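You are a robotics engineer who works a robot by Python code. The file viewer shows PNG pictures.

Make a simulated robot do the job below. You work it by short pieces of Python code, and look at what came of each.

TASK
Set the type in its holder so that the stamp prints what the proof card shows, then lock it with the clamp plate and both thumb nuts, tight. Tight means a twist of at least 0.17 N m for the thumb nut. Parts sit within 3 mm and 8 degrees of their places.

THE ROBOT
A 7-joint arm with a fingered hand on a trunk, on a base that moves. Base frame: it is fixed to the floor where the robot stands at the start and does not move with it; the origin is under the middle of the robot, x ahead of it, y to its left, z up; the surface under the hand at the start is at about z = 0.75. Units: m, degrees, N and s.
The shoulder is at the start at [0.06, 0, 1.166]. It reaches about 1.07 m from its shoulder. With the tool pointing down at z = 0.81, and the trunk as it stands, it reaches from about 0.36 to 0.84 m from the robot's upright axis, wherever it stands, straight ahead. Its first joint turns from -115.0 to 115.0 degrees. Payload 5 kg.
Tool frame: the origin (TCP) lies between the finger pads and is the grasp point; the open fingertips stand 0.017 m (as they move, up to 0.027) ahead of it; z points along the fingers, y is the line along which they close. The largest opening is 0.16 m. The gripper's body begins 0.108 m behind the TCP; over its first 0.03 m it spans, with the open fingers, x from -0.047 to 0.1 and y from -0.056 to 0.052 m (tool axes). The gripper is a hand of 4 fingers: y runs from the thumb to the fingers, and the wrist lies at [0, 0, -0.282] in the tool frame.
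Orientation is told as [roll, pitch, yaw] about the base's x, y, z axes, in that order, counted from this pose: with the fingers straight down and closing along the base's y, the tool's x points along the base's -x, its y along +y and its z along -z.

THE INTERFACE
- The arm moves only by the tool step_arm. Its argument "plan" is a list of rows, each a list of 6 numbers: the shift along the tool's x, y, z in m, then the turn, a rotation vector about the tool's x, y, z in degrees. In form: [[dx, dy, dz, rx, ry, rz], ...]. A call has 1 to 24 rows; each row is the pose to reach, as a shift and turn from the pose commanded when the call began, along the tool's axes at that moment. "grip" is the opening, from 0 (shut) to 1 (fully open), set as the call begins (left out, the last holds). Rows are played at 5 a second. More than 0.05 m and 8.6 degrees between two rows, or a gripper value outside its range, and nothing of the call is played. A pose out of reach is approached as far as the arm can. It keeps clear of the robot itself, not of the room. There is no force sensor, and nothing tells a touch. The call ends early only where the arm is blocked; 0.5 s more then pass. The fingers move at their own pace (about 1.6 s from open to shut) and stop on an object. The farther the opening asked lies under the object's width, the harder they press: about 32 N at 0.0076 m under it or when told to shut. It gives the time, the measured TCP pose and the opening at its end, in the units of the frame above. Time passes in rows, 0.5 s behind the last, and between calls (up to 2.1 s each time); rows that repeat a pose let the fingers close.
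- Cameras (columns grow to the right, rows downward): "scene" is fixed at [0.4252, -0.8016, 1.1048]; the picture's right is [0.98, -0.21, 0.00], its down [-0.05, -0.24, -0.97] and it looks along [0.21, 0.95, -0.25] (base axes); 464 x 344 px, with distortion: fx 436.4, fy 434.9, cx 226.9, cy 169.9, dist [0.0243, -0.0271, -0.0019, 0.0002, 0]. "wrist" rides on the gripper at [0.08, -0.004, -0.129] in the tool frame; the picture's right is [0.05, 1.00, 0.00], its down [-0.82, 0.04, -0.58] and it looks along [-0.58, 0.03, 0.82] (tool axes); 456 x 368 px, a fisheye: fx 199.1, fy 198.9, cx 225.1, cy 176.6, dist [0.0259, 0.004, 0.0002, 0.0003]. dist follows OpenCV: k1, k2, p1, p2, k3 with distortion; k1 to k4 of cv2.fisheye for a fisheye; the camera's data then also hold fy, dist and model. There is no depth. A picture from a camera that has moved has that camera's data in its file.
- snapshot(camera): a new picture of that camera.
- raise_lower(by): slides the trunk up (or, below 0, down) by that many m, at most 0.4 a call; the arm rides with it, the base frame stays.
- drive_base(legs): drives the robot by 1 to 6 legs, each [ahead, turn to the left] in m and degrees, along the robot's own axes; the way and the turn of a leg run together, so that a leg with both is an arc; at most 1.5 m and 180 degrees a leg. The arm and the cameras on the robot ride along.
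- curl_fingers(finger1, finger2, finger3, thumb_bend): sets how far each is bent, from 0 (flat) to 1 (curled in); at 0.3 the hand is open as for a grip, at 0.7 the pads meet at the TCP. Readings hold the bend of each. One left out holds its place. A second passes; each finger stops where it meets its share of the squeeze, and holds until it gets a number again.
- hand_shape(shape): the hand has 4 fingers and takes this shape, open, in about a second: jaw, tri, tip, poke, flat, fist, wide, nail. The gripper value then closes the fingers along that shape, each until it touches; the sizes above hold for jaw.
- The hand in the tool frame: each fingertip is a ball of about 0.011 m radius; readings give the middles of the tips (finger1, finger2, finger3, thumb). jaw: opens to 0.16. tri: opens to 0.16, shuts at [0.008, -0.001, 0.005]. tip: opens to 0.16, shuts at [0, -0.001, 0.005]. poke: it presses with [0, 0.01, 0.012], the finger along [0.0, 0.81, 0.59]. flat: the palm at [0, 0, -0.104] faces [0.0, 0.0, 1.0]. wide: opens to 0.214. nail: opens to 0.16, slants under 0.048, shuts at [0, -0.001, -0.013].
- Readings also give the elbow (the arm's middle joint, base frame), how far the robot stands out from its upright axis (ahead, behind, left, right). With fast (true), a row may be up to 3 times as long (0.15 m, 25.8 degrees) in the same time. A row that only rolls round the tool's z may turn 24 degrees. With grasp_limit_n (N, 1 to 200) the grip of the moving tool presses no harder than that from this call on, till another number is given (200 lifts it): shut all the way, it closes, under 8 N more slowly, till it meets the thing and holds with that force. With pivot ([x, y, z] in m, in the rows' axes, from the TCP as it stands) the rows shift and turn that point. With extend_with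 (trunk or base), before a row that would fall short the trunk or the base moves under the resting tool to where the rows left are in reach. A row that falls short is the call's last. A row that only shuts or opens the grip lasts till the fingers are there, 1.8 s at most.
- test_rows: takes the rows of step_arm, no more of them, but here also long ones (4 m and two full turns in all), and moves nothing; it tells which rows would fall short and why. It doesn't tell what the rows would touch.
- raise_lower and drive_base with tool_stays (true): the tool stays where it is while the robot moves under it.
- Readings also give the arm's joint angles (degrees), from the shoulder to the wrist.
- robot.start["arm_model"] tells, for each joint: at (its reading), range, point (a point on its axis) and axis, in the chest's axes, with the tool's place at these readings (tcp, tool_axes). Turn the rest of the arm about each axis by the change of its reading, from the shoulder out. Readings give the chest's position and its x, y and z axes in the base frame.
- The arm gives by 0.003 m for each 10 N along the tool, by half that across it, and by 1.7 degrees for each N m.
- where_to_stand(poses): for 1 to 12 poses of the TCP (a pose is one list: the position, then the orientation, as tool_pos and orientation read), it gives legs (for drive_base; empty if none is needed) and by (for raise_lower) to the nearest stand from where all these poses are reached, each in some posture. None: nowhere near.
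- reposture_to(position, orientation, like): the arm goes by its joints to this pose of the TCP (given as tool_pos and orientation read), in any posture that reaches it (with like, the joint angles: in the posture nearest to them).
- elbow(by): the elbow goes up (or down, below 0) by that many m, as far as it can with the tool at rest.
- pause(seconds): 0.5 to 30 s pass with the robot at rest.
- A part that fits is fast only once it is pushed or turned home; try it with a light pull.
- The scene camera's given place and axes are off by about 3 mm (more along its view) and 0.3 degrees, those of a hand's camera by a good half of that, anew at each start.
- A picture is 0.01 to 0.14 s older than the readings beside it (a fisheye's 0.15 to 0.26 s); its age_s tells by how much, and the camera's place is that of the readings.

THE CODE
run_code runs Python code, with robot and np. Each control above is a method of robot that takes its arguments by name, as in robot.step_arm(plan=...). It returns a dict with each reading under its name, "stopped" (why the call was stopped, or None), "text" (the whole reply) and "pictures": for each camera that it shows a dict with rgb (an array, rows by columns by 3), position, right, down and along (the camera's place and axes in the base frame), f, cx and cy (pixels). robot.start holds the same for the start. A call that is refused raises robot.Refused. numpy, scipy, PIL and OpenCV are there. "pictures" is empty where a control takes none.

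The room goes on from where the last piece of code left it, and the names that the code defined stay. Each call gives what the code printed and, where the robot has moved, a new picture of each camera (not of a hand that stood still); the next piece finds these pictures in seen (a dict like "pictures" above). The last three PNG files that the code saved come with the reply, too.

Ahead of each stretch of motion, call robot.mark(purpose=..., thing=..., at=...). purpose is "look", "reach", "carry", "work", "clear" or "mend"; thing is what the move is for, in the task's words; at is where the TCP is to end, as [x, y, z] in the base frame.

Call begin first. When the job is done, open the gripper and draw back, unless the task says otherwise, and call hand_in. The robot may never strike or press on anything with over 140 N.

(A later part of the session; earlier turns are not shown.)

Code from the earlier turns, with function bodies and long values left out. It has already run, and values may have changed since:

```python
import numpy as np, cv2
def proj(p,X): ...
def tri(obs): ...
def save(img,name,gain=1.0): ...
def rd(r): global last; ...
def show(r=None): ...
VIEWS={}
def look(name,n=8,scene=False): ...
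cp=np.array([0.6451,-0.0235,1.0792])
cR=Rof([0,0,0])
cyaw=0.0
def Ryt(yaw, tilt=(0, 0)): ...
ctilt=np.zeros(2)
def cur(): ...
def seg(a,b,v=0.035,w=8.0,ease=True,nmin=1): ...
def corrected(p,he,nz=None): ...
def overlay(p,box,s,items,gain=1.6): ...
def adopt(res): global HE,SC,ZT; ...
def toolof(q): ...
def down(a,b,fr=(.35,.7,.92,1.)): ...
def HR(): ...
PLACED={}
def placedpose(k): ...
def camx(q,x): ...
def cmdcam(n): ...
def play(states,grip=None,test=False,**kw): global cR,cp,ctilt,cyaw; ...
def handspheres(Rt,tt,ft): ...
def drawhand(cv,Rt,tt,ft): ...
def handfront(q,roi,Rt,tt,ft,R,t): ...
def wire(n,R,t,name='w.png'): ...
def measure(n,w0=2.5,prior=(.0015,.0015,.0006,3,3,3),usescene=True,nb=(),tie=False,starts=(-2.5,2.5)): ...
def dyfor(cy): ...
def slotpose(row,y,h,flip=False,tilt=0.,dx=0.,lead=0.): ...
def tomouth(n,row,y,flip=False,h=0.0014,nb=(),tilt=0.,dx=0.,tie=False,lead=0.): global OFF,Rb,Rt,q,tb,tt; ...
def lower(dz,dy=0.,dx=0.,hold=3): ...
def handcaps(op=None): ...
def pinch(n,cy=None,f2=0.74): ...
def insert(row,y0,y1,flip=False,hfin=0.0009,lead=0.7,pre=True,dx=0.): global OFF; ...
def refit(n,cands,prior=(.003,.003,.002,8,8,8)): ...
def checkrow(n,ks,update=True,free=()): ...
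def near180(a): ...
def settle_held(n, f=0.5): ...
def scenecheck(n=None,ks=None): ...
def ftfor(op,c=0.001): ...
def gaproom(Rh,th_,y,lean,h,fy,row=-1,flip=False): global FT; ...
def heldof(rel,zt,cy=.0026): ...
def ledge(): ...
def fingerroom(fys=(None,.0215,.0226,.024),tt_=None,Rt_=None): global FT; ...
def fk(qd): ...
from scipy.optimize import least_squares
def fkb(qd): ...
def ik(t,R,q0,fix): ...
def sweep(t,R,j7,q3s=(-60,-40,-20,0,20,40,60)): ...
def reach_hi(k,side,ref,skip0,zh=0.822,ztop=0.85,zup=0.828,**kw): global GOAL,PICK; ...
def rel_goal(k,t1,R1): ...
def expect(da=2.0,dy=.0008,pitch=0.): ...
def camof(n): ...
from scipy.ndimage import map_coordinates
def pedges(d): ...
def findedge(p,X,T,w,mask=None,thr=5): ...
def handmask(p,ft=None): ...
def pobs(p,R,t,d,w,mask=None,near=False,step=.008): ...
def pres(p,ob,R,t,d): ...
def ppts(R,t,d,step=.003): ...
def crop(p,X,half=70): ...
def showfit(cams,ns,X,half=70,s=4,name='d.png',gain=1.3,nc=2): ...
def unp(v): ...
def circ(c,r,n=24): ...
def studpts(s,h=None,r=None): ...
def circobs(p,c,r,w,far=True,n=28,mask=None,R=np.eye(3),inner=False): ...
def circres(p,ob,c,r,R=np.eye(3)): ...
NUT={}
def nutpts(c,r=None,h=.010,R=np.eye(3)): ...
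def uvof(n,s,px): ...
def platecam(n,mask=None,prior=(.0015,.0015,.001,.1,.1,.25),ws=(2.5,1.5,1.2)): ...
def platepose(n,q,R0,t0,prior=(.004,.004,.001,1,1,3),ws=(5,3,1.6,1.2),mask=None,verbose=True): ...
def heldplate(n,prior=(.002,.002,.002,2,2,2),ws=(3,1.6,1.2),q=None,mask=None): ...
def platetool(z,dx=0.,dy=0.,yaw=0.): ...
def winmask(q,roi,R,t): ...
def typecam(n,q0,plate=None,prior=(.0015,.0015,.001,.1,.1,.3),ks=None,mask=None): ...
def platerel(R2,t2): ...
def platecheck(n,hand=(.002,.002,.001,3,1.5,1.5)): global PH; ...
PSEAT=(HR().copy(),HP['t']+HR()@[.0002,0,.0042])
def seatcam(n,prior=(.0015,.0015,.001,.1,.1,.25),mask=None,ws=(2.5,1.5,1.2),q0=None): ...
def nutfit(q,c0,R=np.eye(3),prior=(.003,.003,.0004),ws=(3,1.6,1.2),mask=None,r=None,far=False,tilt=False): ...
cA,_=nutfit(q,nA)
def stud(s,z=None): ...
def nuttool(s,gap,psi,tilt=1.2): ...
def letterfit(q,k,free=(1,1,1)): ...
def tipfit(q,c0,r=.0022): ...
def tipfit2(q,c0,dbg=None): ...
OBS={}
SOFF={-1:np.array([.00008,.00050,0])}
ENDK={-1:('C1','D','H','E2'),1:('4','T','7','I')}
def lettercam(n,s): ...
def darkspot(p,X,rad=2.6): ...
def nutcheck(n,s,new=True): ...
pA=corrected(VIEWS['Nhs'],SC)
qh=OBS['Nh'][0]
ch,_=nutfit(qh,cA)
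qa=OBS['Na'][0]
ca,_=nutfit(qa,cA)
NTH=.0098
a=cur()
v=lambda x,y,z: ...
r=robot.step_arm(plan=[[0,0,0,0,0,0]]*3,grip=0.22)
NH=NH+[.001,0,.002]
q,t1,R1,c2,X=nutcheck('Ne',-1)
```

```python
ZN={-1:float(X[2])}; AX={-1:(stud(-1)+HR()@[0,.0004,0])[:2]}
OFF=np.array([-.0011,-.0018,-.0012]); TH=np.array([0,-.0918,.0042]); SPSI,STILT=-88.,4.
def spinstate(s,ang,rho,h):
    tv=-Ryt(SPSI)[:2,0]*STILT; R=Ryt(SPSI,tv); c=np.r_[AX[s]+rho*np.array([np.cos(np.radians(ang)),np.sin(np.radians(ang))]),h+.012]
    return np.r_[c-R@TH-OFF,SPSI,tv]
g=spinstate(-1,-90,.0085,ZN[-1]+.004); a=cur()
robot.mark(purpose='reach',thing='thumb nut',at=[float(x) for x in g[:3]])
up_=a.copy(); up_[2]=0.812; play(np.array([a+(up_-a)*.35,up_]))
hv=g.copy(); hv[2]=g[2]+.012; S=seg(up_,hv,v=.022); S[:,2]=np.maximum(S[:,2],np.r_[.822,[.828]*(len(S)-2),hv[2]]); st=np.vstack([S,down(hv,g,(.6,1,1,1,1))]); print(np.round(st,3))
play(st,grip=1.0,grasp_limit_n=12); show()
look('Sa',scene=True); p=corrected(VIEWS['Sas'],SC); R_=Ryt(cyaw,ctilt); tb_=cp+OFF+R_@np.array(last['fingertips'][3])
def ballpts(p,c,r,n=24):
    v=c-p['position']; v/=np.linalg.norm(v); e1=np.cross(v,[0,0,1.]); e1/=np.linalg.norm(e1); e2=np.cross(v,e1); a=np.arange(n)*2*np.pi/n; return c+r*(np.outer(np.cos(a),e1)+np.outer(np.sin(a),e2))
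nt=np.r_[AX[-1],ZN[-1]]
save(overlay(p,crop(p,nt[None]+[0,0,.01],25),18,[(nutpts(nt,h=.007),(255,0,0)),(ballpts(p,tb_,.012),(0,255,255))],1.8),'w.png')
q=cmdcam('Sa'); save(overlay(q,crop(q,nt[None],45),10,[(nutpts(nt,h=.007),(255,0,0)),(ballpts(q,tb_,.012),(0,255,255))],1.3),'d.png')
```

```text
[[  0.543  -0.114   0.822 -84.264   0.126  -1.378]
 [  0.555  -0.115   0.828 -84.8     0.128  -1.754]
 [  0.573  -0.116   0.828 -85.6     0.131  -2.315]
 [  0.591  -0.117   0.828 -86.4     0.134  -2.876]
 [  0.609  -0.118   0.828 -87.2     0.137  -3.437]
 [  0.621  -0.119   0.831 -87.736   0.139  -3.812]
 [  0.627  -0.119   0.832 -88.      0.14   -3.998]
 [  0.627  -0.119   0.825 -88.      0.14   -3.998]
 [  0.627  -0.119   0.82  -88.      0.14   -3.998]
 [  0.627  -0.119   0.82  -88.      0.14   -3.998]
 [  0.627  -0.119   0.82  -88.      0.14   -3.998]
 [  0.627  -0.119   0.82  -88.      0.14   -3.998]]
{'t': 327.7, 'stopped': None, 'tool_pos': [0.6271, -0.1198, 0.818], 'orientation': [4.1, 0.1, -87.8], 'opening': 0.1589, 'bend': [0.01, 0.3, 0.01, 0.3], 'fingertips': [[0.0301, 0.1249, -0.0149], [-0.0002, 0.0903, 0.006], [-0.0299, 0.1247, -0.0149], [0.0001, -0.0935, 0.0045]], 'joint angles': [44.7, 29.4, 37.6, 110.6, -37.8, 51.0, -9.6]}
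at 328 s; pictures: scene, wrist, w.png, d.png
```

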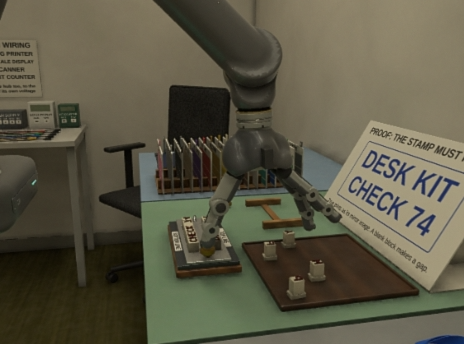

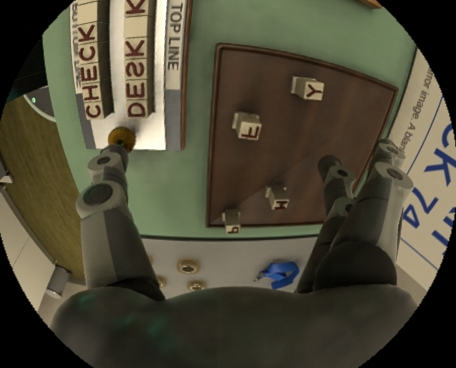

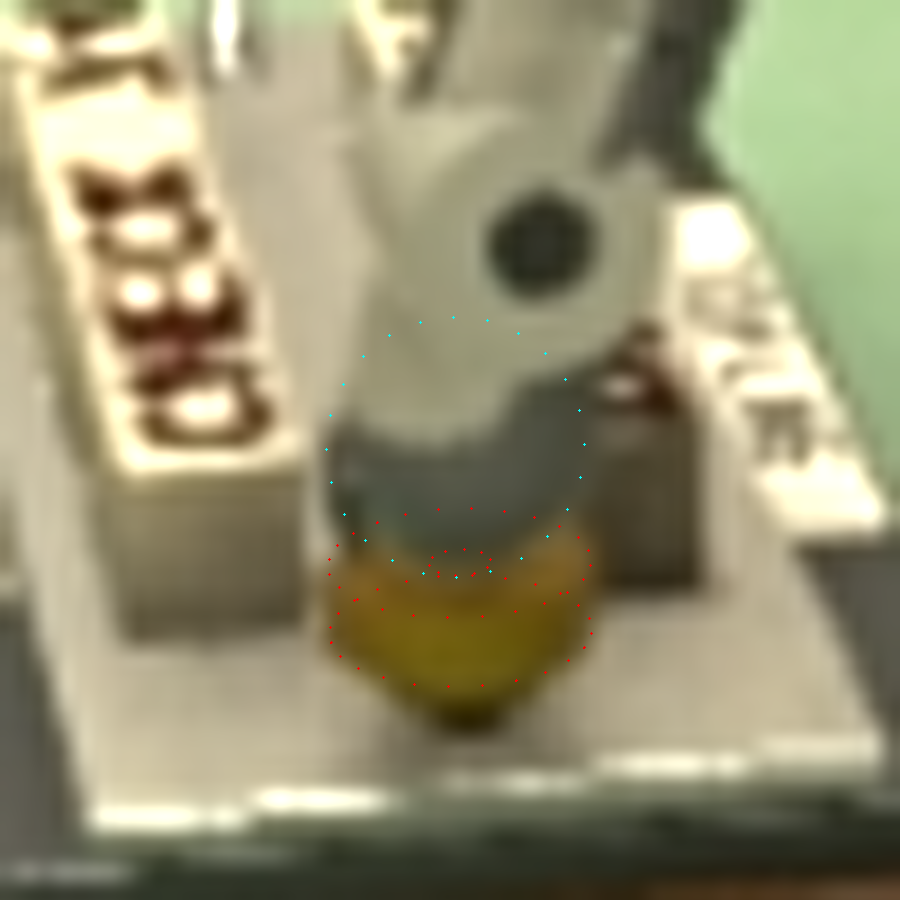

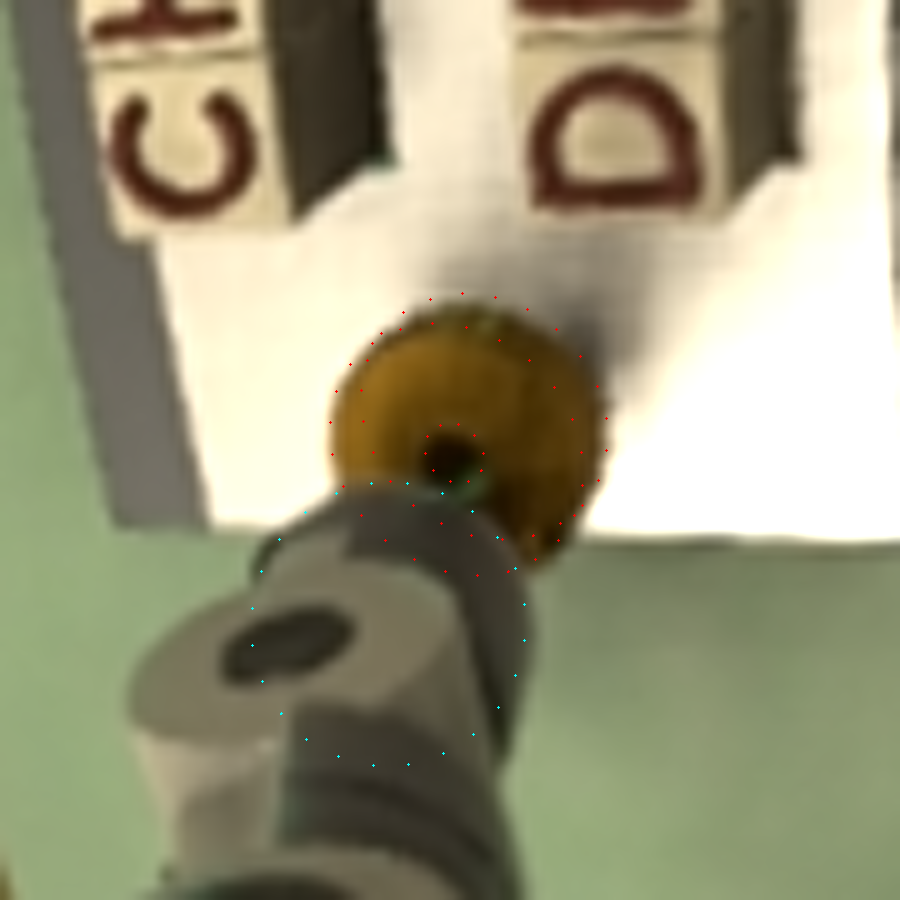

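```python
TH=np.array([0,-.0926,.0042]); OFF=np.array([-.0011,-.0012,-.0014])
def nutz(n,s,new=True,show_=True,z0=None):
    if new: look(n,scene=True)
    q=lettercam(n,s); VIEWS[n]['q']=q; t1,R1=toolof(q); tb_=t1+R1@np.array(VIEWS[n]['read']['fingertips'][3])
    m=np.zeros(q['rgb'].shape[:2],np.uint8); cv2.fillConvexPoly(m,cv2.convexHull(np.round(proj(q,np.vstack([ballpts(q,tb_,.0135),ballpts(q,tb_+[0.008,0,.024],.0165)]))).astype(np.int32)),1)
    z=ZN[s] if z0 is None else z0; r=NUT['A'][3]+.0001
    for w in(2.6,1.6,1.2):
        ob=circobs(q,np.r_[AX[s],z],r,w,far=False,n=48,mask=m)
        u=least_squares(lambda u:np.r_[circres(q,ob,np.r_[AX[s]+u[1:],u[0]],r)/.3,u[1:]/.0002],[z,0,0],x_scale=1e-3,loss='soft_l1').x; z=u[0]
    print(n,'nut top above plate %.2f'%((z-PSEAT[1][2])*1e3),np.round(u[1:]*1e3,2),len(ob),'tool-cmd',np.round((t1-VIEWS[n]['cmd'][0])*1e3,2),'ball-axis',np.round((tb_[:2]-AX[s])*1e3,1),'ball bottom-top %.1f'%((tb_[2]-.012-z)*1e3))
    nt=np.r_[AX[s],z]; p=corrected(VIEWS[n+'s'],SC)
    if show_:
        a=overlay(p,crop(p,stud(s)[None],20),14,[(nutpts(nt,h=.007),(255,0,0))],1.8); b=overlay(q,crop(q,nt[None],28),10,[(nutpts(nt,h=.007),(255,0,0))],1.5); save(np.hstack([a,b]),'d.png')
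    return z
print(nutz('Sa',-1,False))
def spin(s,turns,press=.0025,feed=.001,rho=.0093,n=10,z=None,a0=-90,lead=True):
    z=ZN[s] if z is None else z
    st=([spinstate(s,a0,.0085,z-press*.3),spinstate(s,a0,.0085,z-press)] if lead else [])+[spinstate(s,a0-360*(i+1)/n,rho if i<turns*n-1 else .0085,z-press-feed*(i+1)/n) for i in range(int(round(turns*n)))]
    play(np.array(st+[st[-1]]*2)); show()
robot.mark(purpose='work',thing='thumb nut',at=[float(x) for x in spinstate(-1,-90,.0085,ZN[-1]-.007)[:3]])
spin(-1,2); z=nutz('Sb',-1,z0=ZN[-1]-.0015)
```

```text
letters left {'C1': [-0.21, -0.02], 'D': [0.21, 0.02], 'H': [-0.27, -0.01], 'E2': [0.14, 0.08]}
Sa nut top above plate 16.20 [ 0.09 -0.02] 23 tool-cmd [-0.68 -0.83 -1.4 ] ball-axis [-1.3 -7.5] ball bottom-top 3.4
0.79202982664142
{'t': 333.0, 'stopped': None, 'tool_pos': [0.629, -0.1212, 0.8126], 'orientation': [3.3, 0.0, -88.1], 'opening': 0.1592, 'bend': [0.01, 0.3, 0.01, 0.3], 'fingertips': [[0.0301, 0.1249, -0.0149], [-0.0002, 0.0903, 0.006], [-0.0299, 0.1247, -0.0149], [-0.0004, -0.0913, 0.0052]], 'joint angles': [44.3, 30.7, 37.5, 109.8, -38.8, 51.6, -8.9]}
letters left {'C1': [0.28, 0.0], 'D': [-0.28, -0.0], 'H': [0.27, -0.46], 'E2': [-0.49, -0.2]}
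Sb nut top above plate 15.68 [-0.06 -0.  ] 23 tool-cmd [-1.28 -0.98 -1.4 ] ball-axis [ 1.2 -8.6] ball bottom-top -4.8
at 333 s; pictures: scene, wrist, d.png
```

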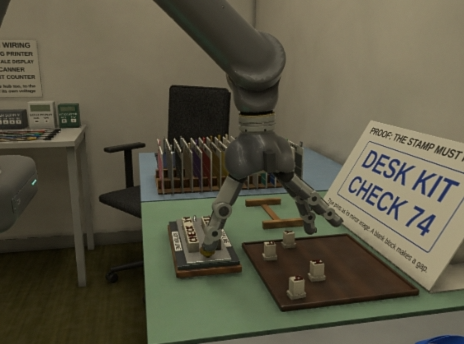

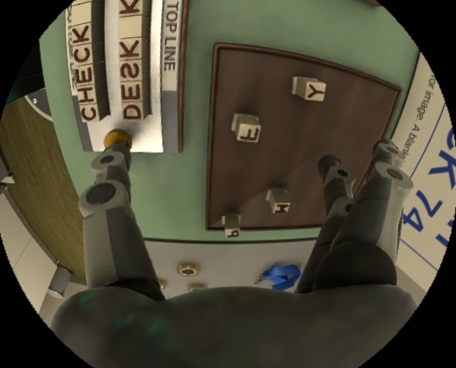

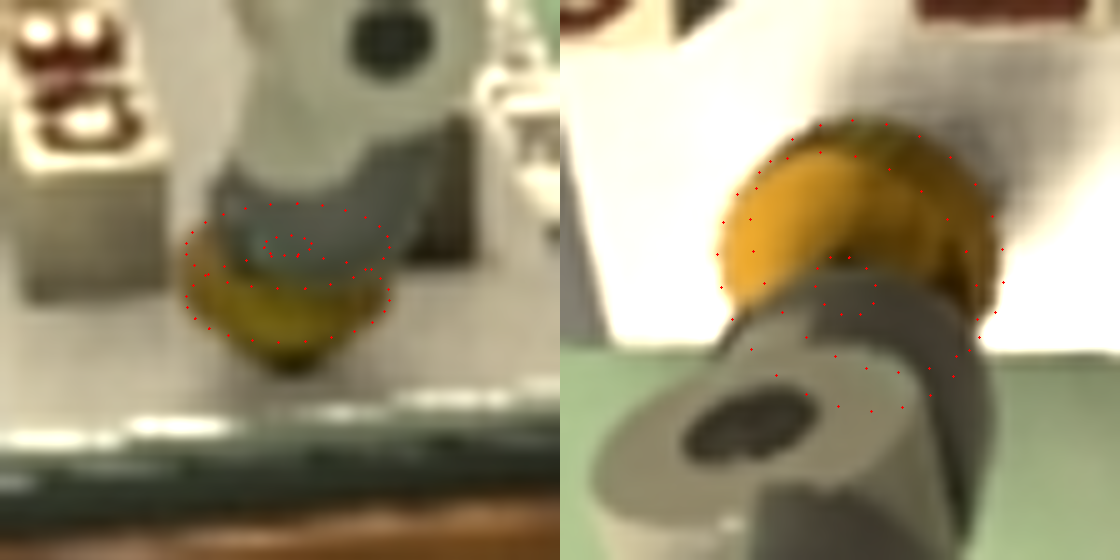

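```python
def nutdrop(a,b,s=-1,z0=None):
    pa,pb=corrected(VIEWS[a],SC),corrected(VIEWS[b],SC); z0=z0 or ZN[s]; out=[]
    # lower outline of the knurled disc, left and right of the hub, against the plate
    for p in(pa,pb):
        v=np.r_[AX[s],0]-p['position']; v[2]=0; v/=np.linalg.norm(v); e=np.cross(v,[0,0,1.]); im=p['rgb'].astype(float); ch=(im[...,0]+im[...,1])/2-im[...,2]*1.13; R=[]
        for off in(-.0105,-.009,-.0075,-.004,0,.004,.0075,.009,.0105):
            zs=np.arange(z0-.020,z0-.003,.0001); uv=proj(p,np.r_[AX[s],0]+e*off-v*np.sqrt(.0124**2-off**2)+np.outer(zs,[0,0,1]))
            g=map_coordinates(im[...,2],[uv[:,1],uv[:,0]],order=3); hi=np.median(g[:25]) if abs(off)>.005 else np.median(g[:12]); lo=g[-45:].min(); i=np.nonzero(g<(hi+lo)/2)[0]
            R.append(zs[i[0]] if len(i) else np.nan)
        out.append(np.array(R))
    print(np.round((out[0]-z0)*1e3,1),'\n',np.round((out[1]-out[0])*1e3,2)); return out
nutdrop('Nes','Sas'); nutdrop('Sas','Sbs')
p=corrected(VIEWS['Sas'],SC); b=crop(p,stud(-1)[None],16)
save(np.hstack([overlay(corrected(VIEWS[n],SC),b,13,[],2.0) for n in('Nes','Sas','Sbs')]),'d.png')
```

```text
[ -7.1  -7.7  -8.4  -9.9 -12.1 -11.2 -10.5  -8.7  -8. ] 
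 [-0.3 -0.2 -0.3 -0.4 -0.1 -0.3  0.4  0.3  0.1]
[ -7.4  -7.9  -8.7 -10.3 -12.2 -11.5 -10.1  -8.4  -7.9] 
 [ 0.  -0.1 -0.5 -0.2  0.   0.2  0.1  0.1  0. ]
at 333 s; pictures: d.png
```

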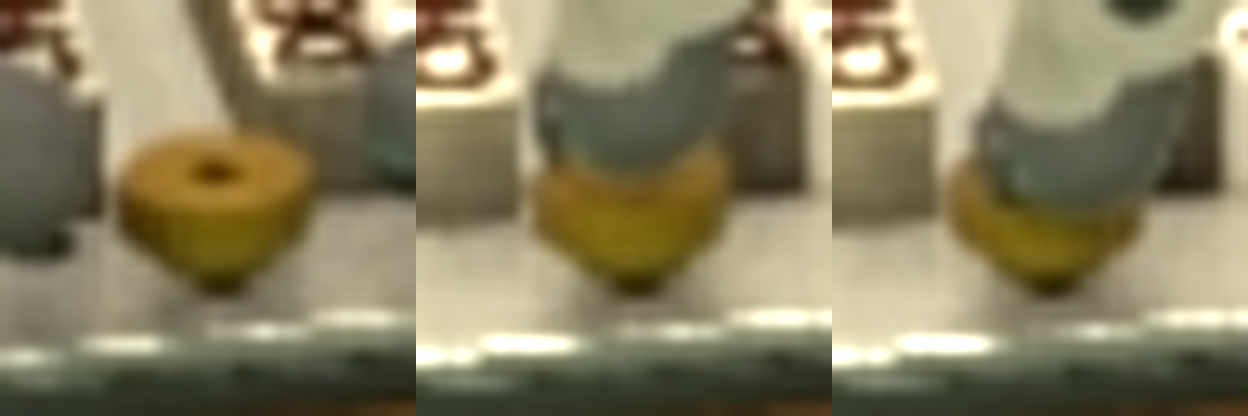

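```python
a=cur(); STILT=1.5
g=spinstate(-1,-90,.0085,ZN[-1]-.0085); play(np.array([(a+g)/2,g]))
spin(-1,2,press=.0085,feed=.0005,rho=.0100,n=11,lead=False)
look('Sc',scene=True); nutdrop('Sas','Scs')
save(np.hstack([overlay(corrected(VIEWS[n],SC),b,13,[],2.0) for n in('Sas','Sbs','Scs')]),'d.png')
```

```text
{'t': 339.4, 'stopped': None, 'tool_pos': [0.6273, -0.1193, 0.8057], 'orientation': [-0.3, 0.1, -89.0], 'opening': 0.1592, 'bend': [0.01, 0.3, 0.01, 0.3], 'fingertips': [[0.0301, 0.1249, -0.0149], [-0.0002, 0.0903, 0.006], [-0.0299, 0.1247, -0.0149], [0.0001, -0.0901, 0.0065]], 'joint angles': [42.3, 33.2, 36.4, 106.8, -40.5, 56.8, -9.3]}
[ -7.4  -7.9  -8.7 -10.3 -12.2 -11.5 -10.1  -8.4  -7.9] 
 [-0.4 -0.8 -0.8 -0.5 -0.1 -0.3 -0.2 -0.1 -0.2]
at 339 s; pictures: scene, wrist, d.png
```

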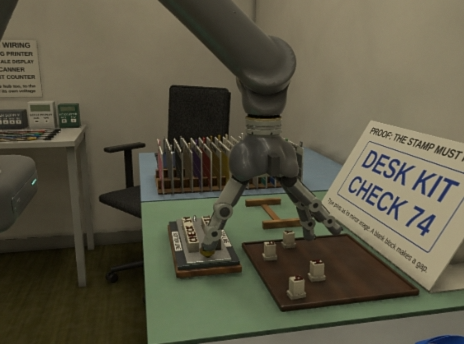

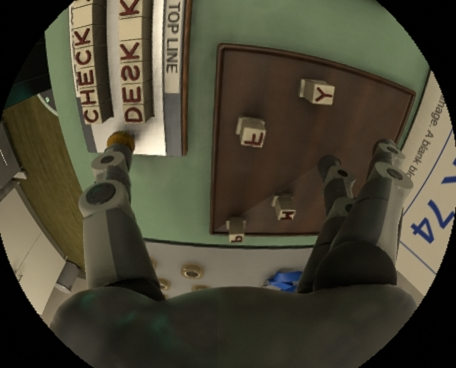

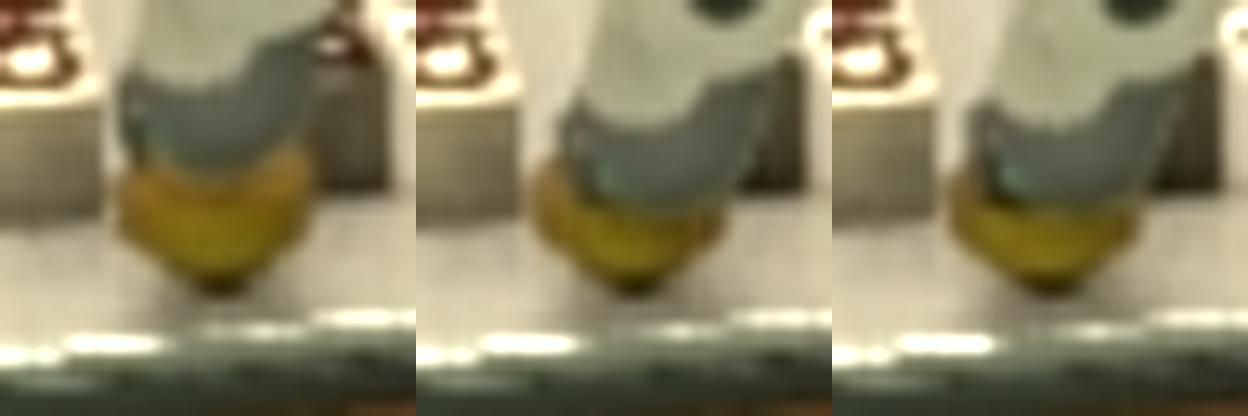

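```python
ZN[-1]-=.0003
a=cur(); g=a.copy(); g[2]=0.828; g[4:6]=0
robot.mark(purpose='mend',thing='thumb nut',at=[float(AX[-1][0]),float(AX[-1][1]),0.815])
play(np.array([a+(g-a)*.4,g])); r=robot.hand_shape(shape='tip'); rd(r)
OFF=np.array([-.0012,-.0014,-.0012]); TC2=np.array([0,-.002,0]); TB=.0164
def topstate(s,psi,h):   # h: height of the pads' undersides
    return np.r_[np.r_[AX[s],h+TB]-Ryt(psi)@TC2-OFF,psi,0,0]
g=topstate(-1,45,ZN[-1]+.006); hv=g.copy(); hv[2]=0.826
S=seg(cur(),hv,v=.03,w=8.4); S[-2:,2]=[.824,.820]; st=np.vstack([S,[g]*3])
print(play(st[-24:],test=True)['text'][:60]); play(st,grip=0.031); show()
look('Ta',scene=True)
def tipview(n,s,z=None):
    q=VIEWS[n].get('q') or cmdcam(n); t1,R1=toolof(q); ft=np.array(VIEWS[n]['read']['fingertips']); B=[t1+R1@ft[1],t1+R1@ft[3]]; nt=np.r_[AX[s],z or ZN[s]]; p=corrected(VIEWS[n+'s'],SC)
    a=overlay(p,crop(p,stud(s)[None]+[0,0,.008],22),14,[(nutpts(nt,h=.007),(255,0,0)),(np.vstack([ballpts(p,B[0],.010),ballpts(p,B[1],.012)]),(0,255,255))],1.8)
    b=overlay(q,crop(q,nt[None],44),7,[(nutpts(nt,h=.007),(255,0,0)),(np.vstack([ballpts(q,B[0],.010),ballpts(q,B[1],.012)]),(0,255,255))],1.4); save(np.hstack([a,b]),'d.png')
    print('balls from the axis',np.round([(x[:2]-AX[s])*1e3 for x in B],1).tolist(),'undersides above the nut',np.round([(B[0][2]-.010-nt[2])*1e3,(B[1][2]-.012-nt[2])*1e3],1))
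tipview('Ta',-1)
```

```text
every row is in reach
fingertips at the last pose, as now be
{'t': 345.4, 'stopped': None, 'tool_pos': [0.5353, -0.1128, 0.8138], 'orientation': [-0.1, -0.1, 44.7], 'opening': 0.0049, 'bend': [0.02, 0.69, 0.01, 0.69], 'fingertips': [[0.0297, 0.124, -0.0147], [0.0001, 0.0128, 0.0058], [-0.0296, 0.124, -0.0142], [0.0002, -0.0151, 0.0041]], 'joint angles': [70.9, 33.2, 65.8, 123.9, -56.6, 57.3, -129.3]}
balls from the axis [[-10.5, 10.4], [9.1, -9.4]] undersides above the nut [6.6 6.3]
at 345 s; pictures: scene, wrist, d.png
```

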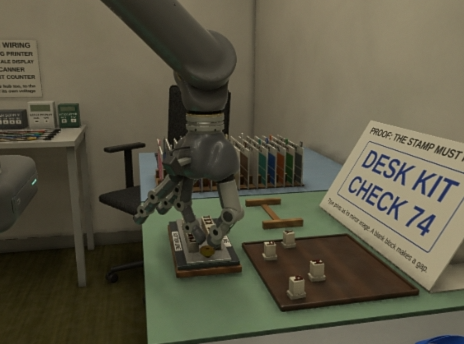

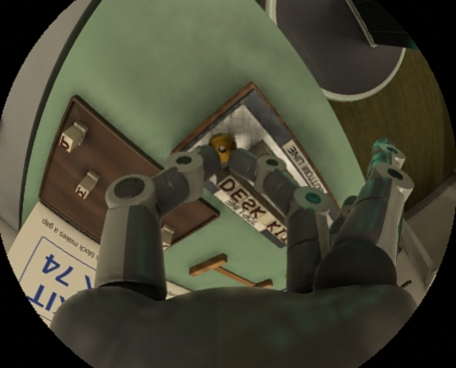

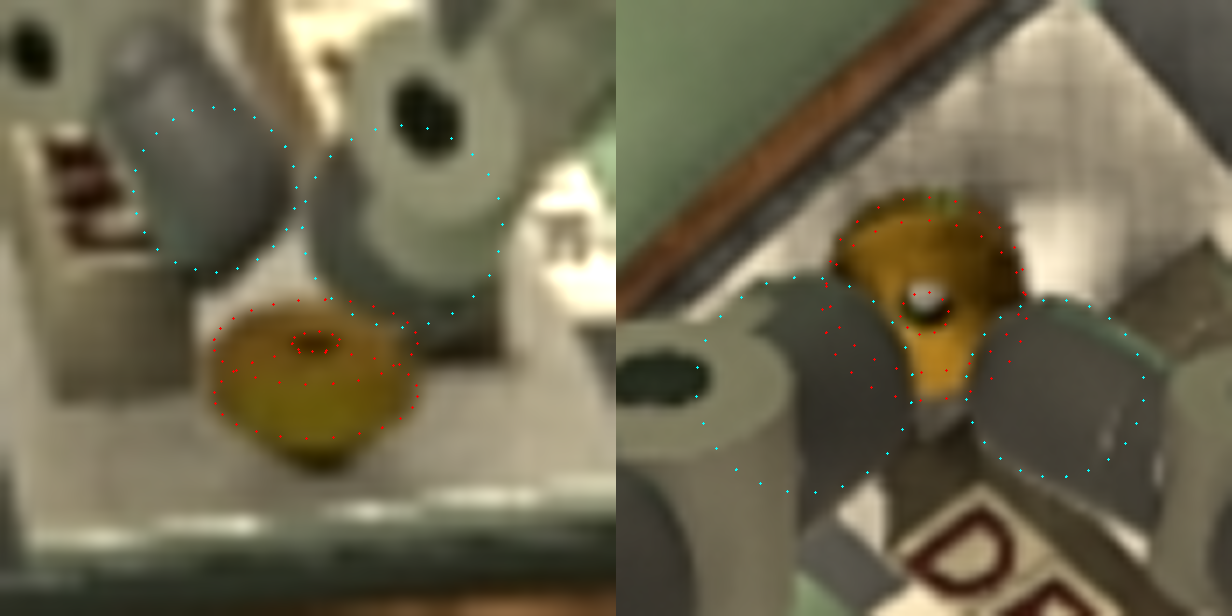

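```python
import inspect
print(cur())
print(AX, ZN, TC2, OFF)
```

```text
[ 0.53418042 -0.11311317  0.81538067 45.          0.          0.        ]
{-1: array([ 0.53439464, -0.11592738])} {-1: 0.791780667414359} [ 0.    -0.002  0.   ] [-0.0012 -0.0014 -0.0012]
at 345 s; pictures: none, as the robot has not moved
```

```python
look('Tb',scene=True)
tipview('Tb',-1)
print(last)
save(np.hstack([cv2.resize(VIEWS['Tb']['rgb'].astype(np.uint8),None,fx=2,fy=2,interpolation=cv2.INTER_CUBIC)[:688],cv2.resize(VIEWS['Tbs']['rgb'].astype(np.uint8),None,fx=2,fy=2,interpolation=cv2.INTER_CUBIC)]),'e.png')
print(TB)
```

```text
balls from the axis [[-10.5, 10.4], [9.1, -9.4]] undersides above the nut [6.6 6.3]
{'stopped': None, 't': 345.4, 'tool_pos': [0.5353, -0.1128, 0.8138], 'orientation': [-0.1, -0.1, 44.7], 'opening': 0.0049, 'shape': 'tip', 'bend': [0.02, 0.69, 0.01, 0.69], 'fingertips': [[0.0297, 0.124, -0.0147], [0.0001, 0.0128, 0.0058], [-0.0296, 0.124, -0.0142], [0.0002, -0.0151, 0.0041]], 'joint angles': [70.9, 33.2, 65.8, 123.9, -56.6, 57.3, -129.3], 'elbow': [0.2266, -0.1997, 1.3319], "joints allow a turn about the tool's z of": [360.0, -50.0], 'trunk travel left (down, up)': [-0.625, 0.365], 'robot x, y, heading': [0.0619, -0.0011, 0.1], 'stands out': [0.536, 0.302, 0.345, 0.345], 'chest position': [0.0605, -0.0, 1.0154], 'chest axes': [[1.0, 0.0, -0.0001], [0.0, 1.0, 0.0], [0.0001, 0.0, 1.0]]}
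0.0164
at 345 s; pictures: d.png, e.png
```

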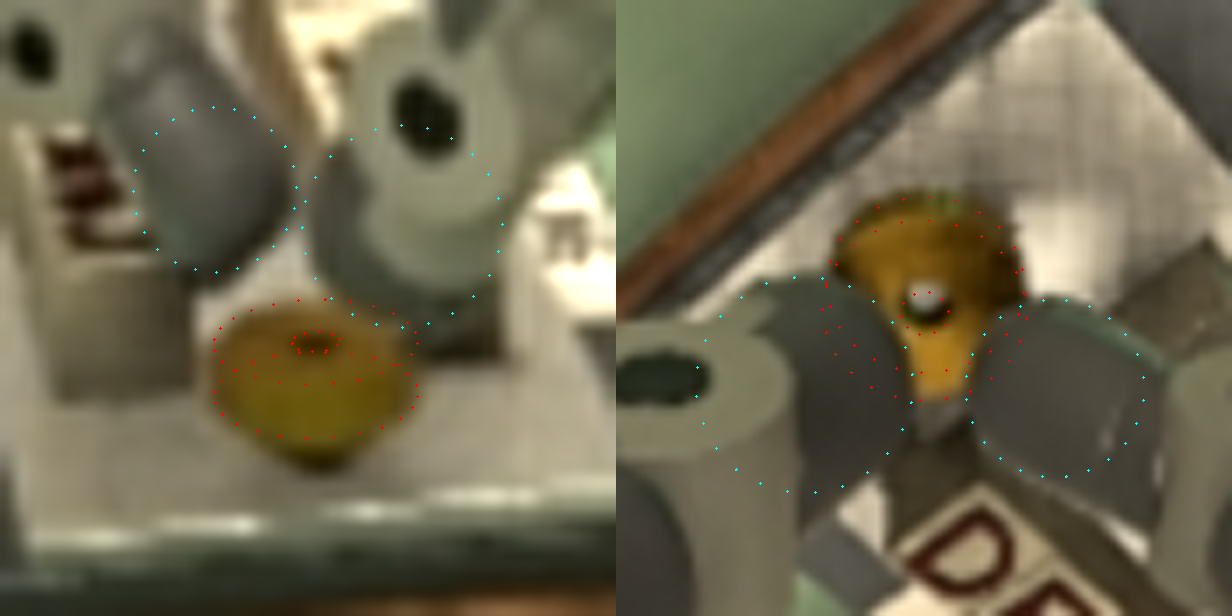

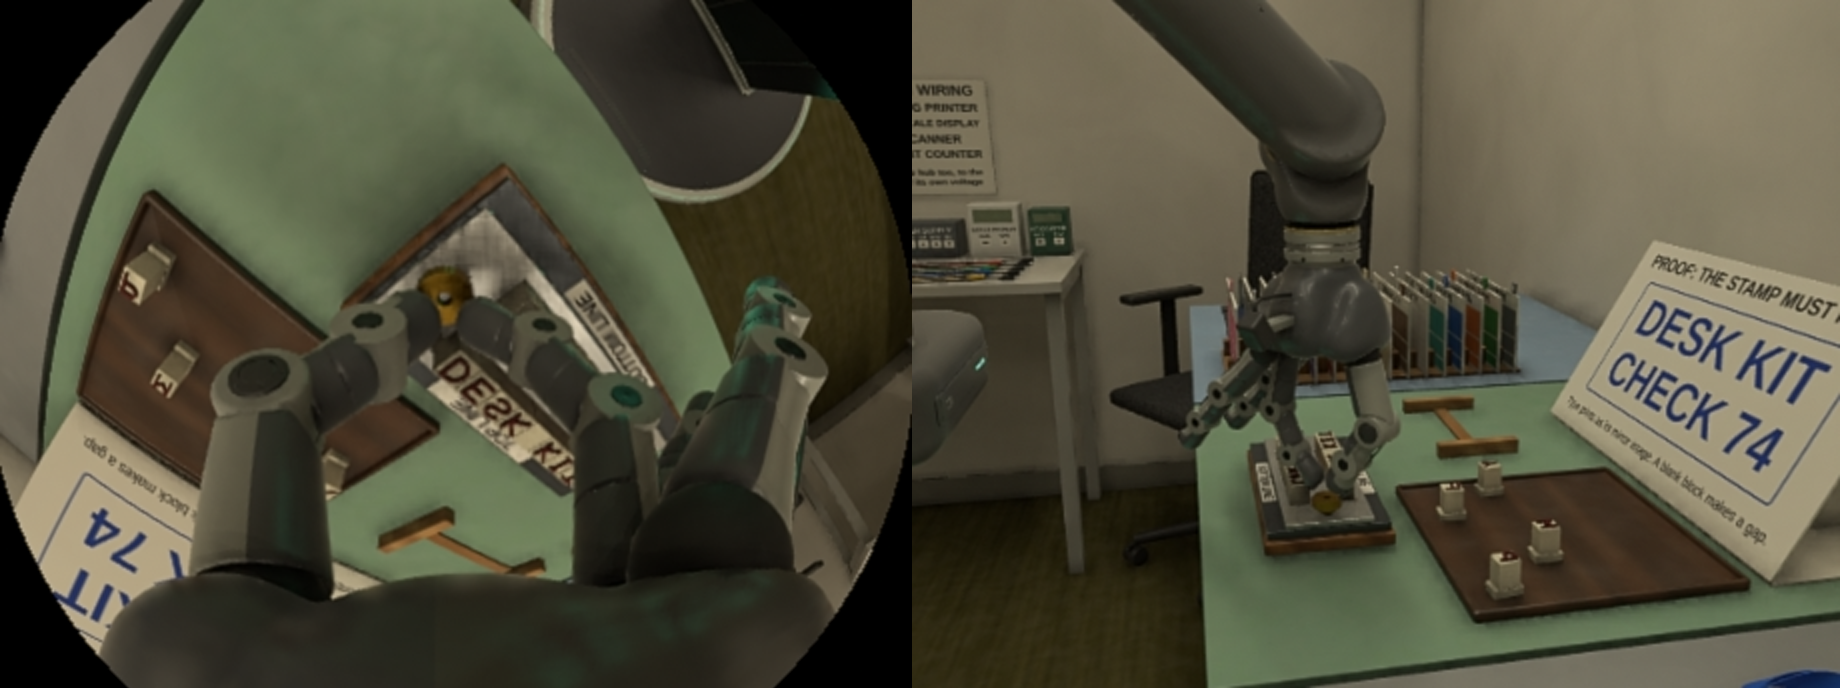

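```python
q=cmdcam('Tb'); print(ENDK)
for k in PLACED:
    uv=proj(q,placedpose(k)[1])
    print(k,np.round(uv),end='; ')
print()
for k in ['D','E1','S','K1']:
    if k in PLACED:
        try: print(k,letterfit(q,k))
        except Exception as e: print(k,e)
t1,R1=toolof(q); ft=np.array(last['fingertips']); B=[t1+R1@ft[1],t1+R1@ft[3]]
m=np.zeros(q['rgb'].shape[:2],np.uint8)
for b,r in zip(B,(.0125,.0145)):
    cv2.fillConvexPoly(m,cv2.convexHull(np.round(proj(q,np.vstack([ballpts(q,b,r)]))).astype(np.int32)),1)
c=np.r_[AX[-1],ZN[-1]]; r=NUT['A'][3]
for w in (3,2,1.2):
    ob=circobs(q,c,r,w,far=False,n=48,mask=m)
    u=least_squares(lambda u:circres(q,ob,np.r_[u,c[2]],r)/.3,c[:2],x_scale=1e-3,loss='soft_l1').x; c=np.r_[u,c[2]]
    print(len(ob),np.round((c[:2]-AX[-1])*1e3,2),np.round(R1.T@(c-t1)*1e3,2))
save(overlay(q,crop(q,c[None],44),10,[(nutpts(c,h=.007),(255,0,0)),(np.vstack([ballpts(q,B[0],.010),ballpts(q,B[1],.012)]),(0,255,255))],1.4),'d.png')
```

```text
{-1: ('C1', 'D', 'H', 'E2'), 1: ('4', 'T', '7', 'I')}
S [248. 204.]; E2 [238. 195.]; D [228. 185.]; K3 [257. 212.]; _2 [265. 219.]; K1 [272. 226.]; I [279. 232.]; T [286. 238.]; H [272. 173.]; C1 [262. 162.]; E1 [280. 183.]; C2 [289. 193.]; K2 [296. 201.]; _1 [302. 209.]; 7 [308. 216.]; 4 [313. 223.]; 
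D (array([-0.00062478, -0.00012127,  1.82719493]), np.float64(11.635526389039164))
E1 (array([ 0.00008334, -0.00164727,  4.85171656]), np.float64(3.1394830501571604))
S (array([-0.00074654,  0.00002682, -1.60675575]), np.float64(11.510499114855678))
K1 (array([-0.00152904, -0.00027823, -0.84203162]), np.float64(18.613835869756876))
8 [-1.62 -2.08] [ 2.62 -2.33 22.4 ]
18 [-2.8  -2.91] [ 4.04 -2.08 22.4 ]
20 [-2.98 -2.94] [ 4.19 -1.97 22.4 ]
at 345 s; pictures: d.png
```

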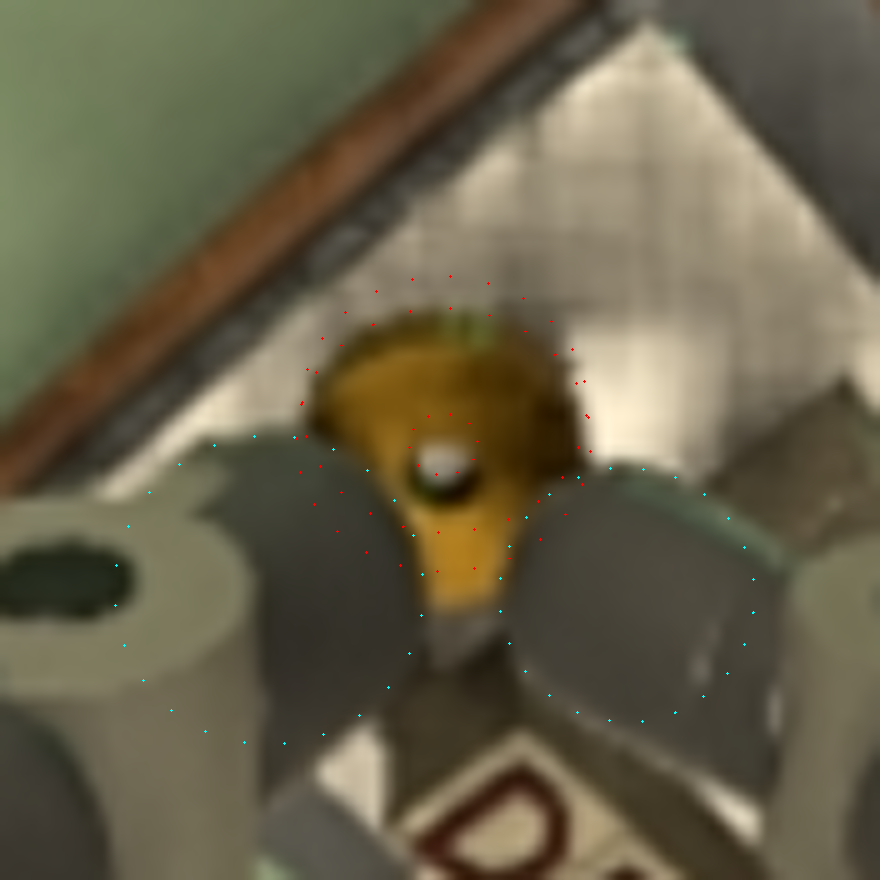

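```python
TC2=np.zeros(3)
ADJ=np.array([0.0002,-0.0008,0,0,0,0])
def tst(s,psi,h): return topstate(s,psi,h)+ADJ
g=tst(-1,45,ZN[-1]-0.005); print(cur(),g)
robot.mark(purpose='work',thing='thumb nut',at=[float(x) for x in g[:3]])
P=np.vstack([seg(cur(),g,v=0.004),g])
r=play(P)
print(last['tool_pos'],last['orientation'],last['fingertips'],last['opening'])
look('Tc',scene=True); tipview('Tc',-1)
```

```text
[ 0.53418042 -0.11311317  0.81538067 45.          0.          0.        ] [ 0.53579464 -0.11532738  0.80438067 45.          0.          0.        ]
[0.536, -0.1148, 0.8067] [0.0, 0.0, 44.7] [[0.0297, 0.124, -0.0147], [-0.0006, 0.014, 0.0061], [-0.0304, 0.1218, -0.0135], [0.0002, -0.0151, 0.0041]] 0.0051
balls from the axis [[-9.3, 9.5], [10.7, -11.6]] undersides above the nut [-4.7 -4.7]
at 347 s; pictures: scene, wrist, d.png
```

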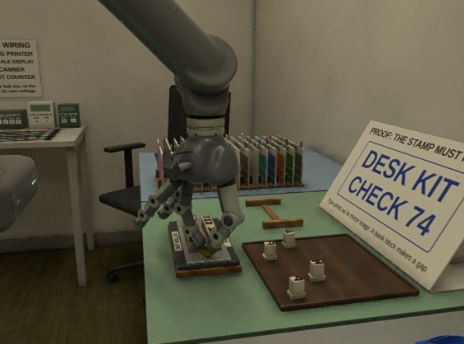

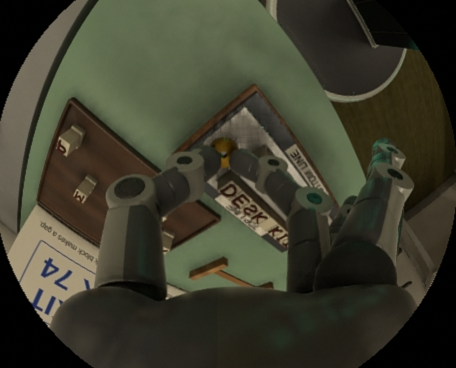

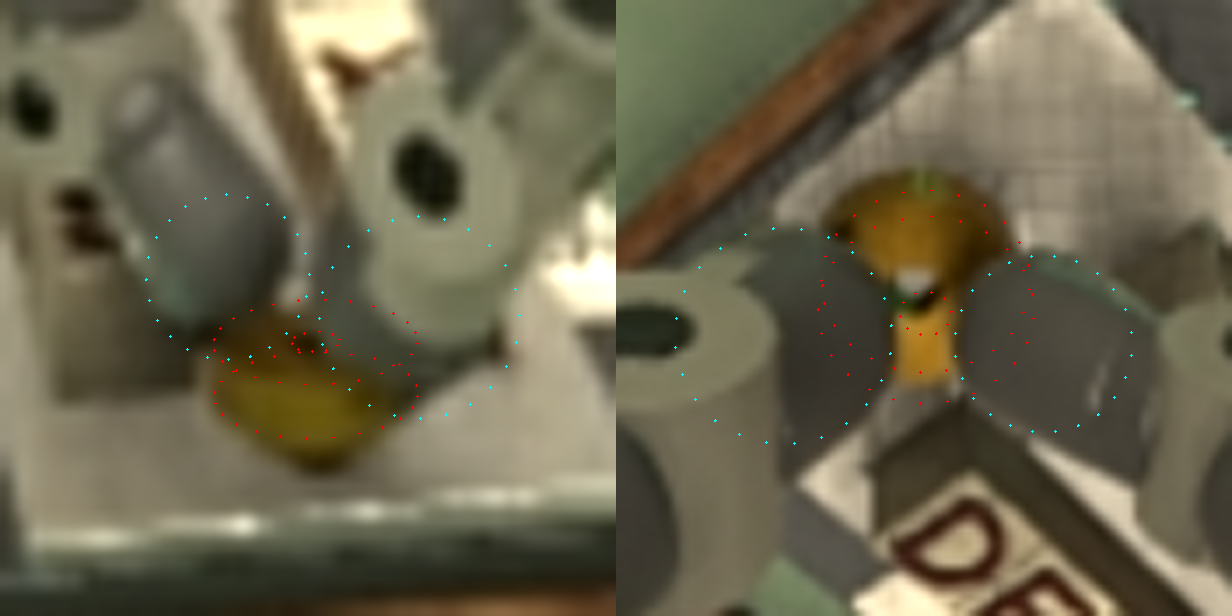

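```python
def rollpath(a,psi1,w=20.):
    b=a.copy(); b[3]=psi1; return seg(a,b,w=w)
P=rollpath(cur(),-235); P=np.vstack([P,P[-1]]); print(len(P),np.round(np.diff(P[:,3]),1))
print(play(P,test=True)['text'])
```

```text
17 [-13.4 -20.  -20.  -20.  -20.  -20.  -20.  -20.  -20.  -20.  -20.  -20.  -20.  -13.4  -6.6   0. ]
would fall short: row 11, 12, 13, 14, 15, 16, 17 (row 11: joint 7 at its end (1 is at the shoulder); short by 0.0 m and 107.0 degrees; another posture of the arm reaches the last pose; with extend_with the robot looks for a place from which the rows are in reach)
fingertips at the last pose, as now bent (base frame): [[0.452, -0.212, 0.818], [0.525, -0.124, 0.797], [0.419, -0.162, 0.816], [0.548, -0.108, 0.799]]
at 347 s; pictures: scene, wrist
```

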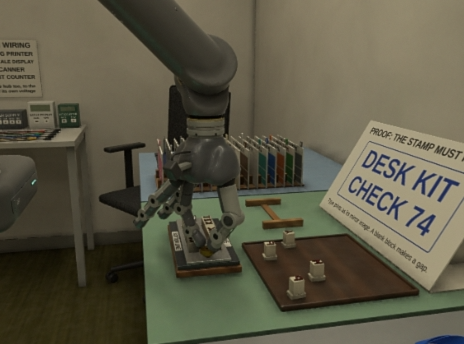

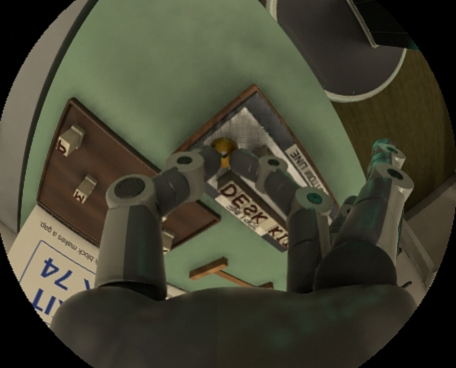

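```python
plan=[[0,0,0,0,0,float(45-p)] for p in P[:,3]]
print(robot.test_rows(plan=plan)['text'])
for j in robot.start['arm_model']['joints'] if isinstance(robot.start['arm_model'],dict) and 'joints' in robot.start['arm_model'] else []: print(j)
print(robot.start['arm_model'])
```

```text
every row is in reach
fingertips at the last pose, as now bent (base frame): [[0.452, -0.212, 0.818], [0.525, -0.124, 0.797], [0.419, -0.162, 0.816], [0.548, -0.108, 0.799]]
{'at': [7.23, 19.12, 5.62, 100.23, -21.9, 71.44, -110.68], 'range': [[-112.0, 112.0], [-18.0, 155.0], [-147.0, 147.0], [2.0, 147.0], [-164.0, 164.0], [-164.0, 164.0], [-172.0, 172.0]], 'point': [[0.0599, -0.0001, -0.0999], [0.0599, -0.0001, 0.0001], [0.0976, -0.0048, 0.1097], [0.223, -0.0169, 0.3527], [0.352, -0.0203, 0.3258], [0.5852, -0.0239, 0.1952], [0.5852, -0.0239, 0.1252]], 'axis': [[0.0001, 0.0, -1.0], [0.1259, 0.992, 0.0001], [0.3248, -0.0413, 0.9449], [0.0335, 0.9989, 0.0321], [0.8724, -0.0136, -0.4886], [0.3058, 0.8102, -0.5001], [0.0003, 0.0, -1.0]], 'slides': [False, False, False, False, False, False, False], 'tcp': [0.5853, -0.024, -0.0866], 'tool_axes': [[-1.0, 0.0, -0.0003], [0.0, 1.0, 0.0], [0.0003, 0.0, -1.0]]}
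at 347 s; pictures: scene, wrist
```

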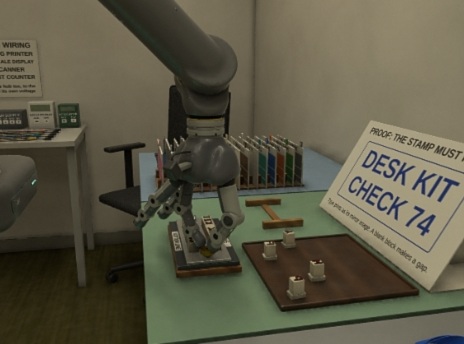

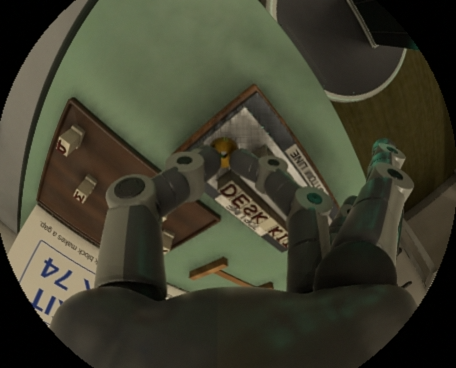

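```python
def playz(states,grip=None,test=False,**kw):
    global cp,cR,cyaw,ctilt
    states=np.atleast_2d(states); r=None; assert np.allclose(states[:,4:],0) and np.allclose(ctilt,0)
    for i in range(0,len(states),24):
        ch=states[i:i+24]
        plan=[[float(x) for x in np.r_[cR.T@(s[:3]-cp),0,0,cyaw-s[3]]] for s in ch]
        if test: return robot.test_rows(plan=plan)
        if grip is not None: kw['grip']=float(grip)
        r=robot.step_arm(plan=plan,**kw); rd(r)
        cp,cR=ch[-1][:3].copy(),Ryt(ch[-1][3]); cyaw=float(ch[-1][3]); ctilt=np.zeros(2)
        if r['stopped']: print('STOPPED',r['stopped'],r['text']); raise RuntimeError('stopped')
    return r
r=playz(P)
print(last['t'],last['tool_pos'],last['orientation'],last['fingertips'],last['opening'],last['joint angles'])
look('Td',scene=True); tipview('Td',-1)
_=nutdrop('Tbs','Tds')
```

```text
350.8 [0.535, -0.1177, 0.8071] [0.4, 0.0, 124.8] [[0.03, 0.0955, 0.0056], [-0.0003, 0.0129, 0.0058], [-0.0297, 0.0977, 0.0041], [0.0005, -0.0116, 0.0026]] 0.0065 [23.7, 18.4, 9.0, 123.5, -16.7, 45.0, 122.2]
balls from the axis [[-10.5, -8.0], [10.0, 5.4]] undersides above the nut [-4.4 -3.2]
[ -7.8  -9.  -10.2 -10.5 -12.  -11.   -9.6  -8.3  -8.2] 
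 [-0.2  0.5  1.  -1.2  0.  -0.5 -1.7 -1.2 -0.6]
at 351 s; pictures: scene, wrist, d.png
```

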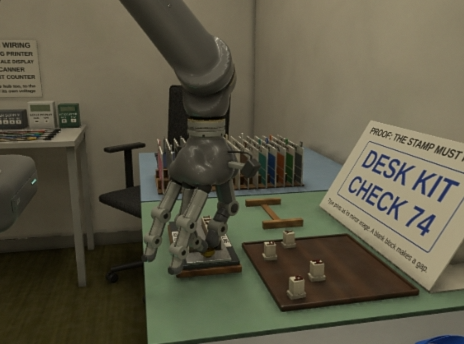

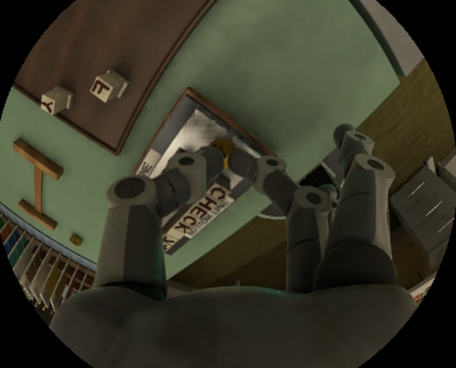

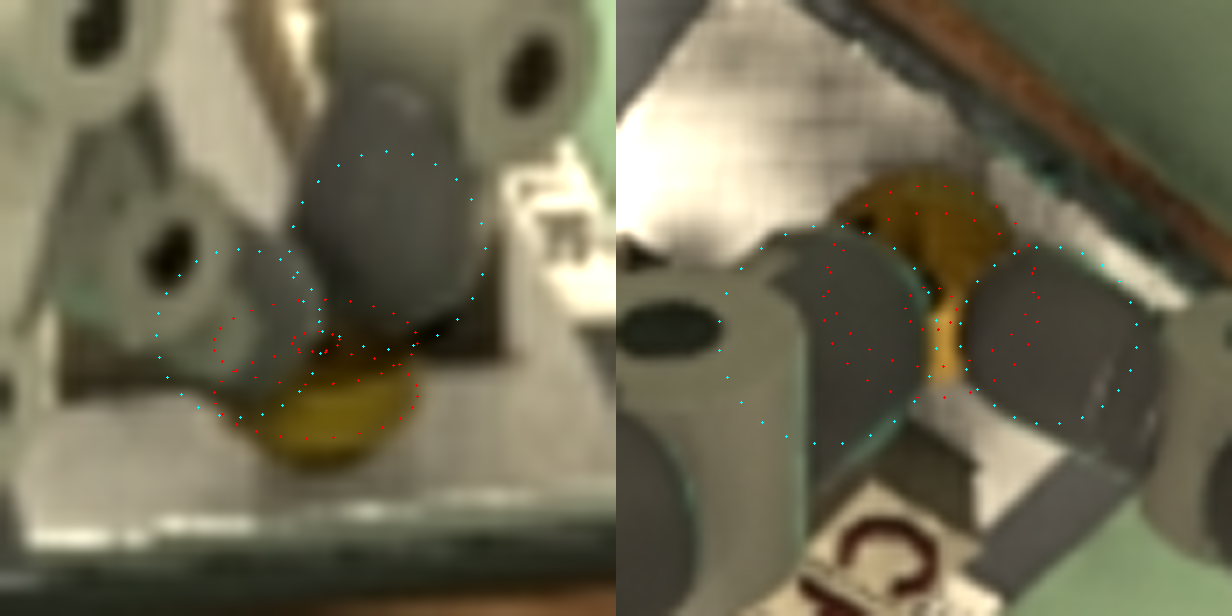

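```python
scenecheck()
print(last['bend'])
pa=corrected(VIEWS['Tbs'],SC); pb=corrected(VIEWS['Tds'],SC)
c=crop(pa,stud(-1)[None],22)
save(np.hstack([overlay(pa,c,14,[],1.8),overlay(pb,c,14,[],1.8)]),'e.png')
```

```text
[('Y', [-0.2, -0.4], 15.4), ('F', [0.6, -0.2], 12.0), ('P', [0.9, -0.3], 6.4), ('M', [0.4, -0.5], 6.7)]
[0.27, 0.69, 0.24, 0.69]
at 351 s; pictures: e.png
```

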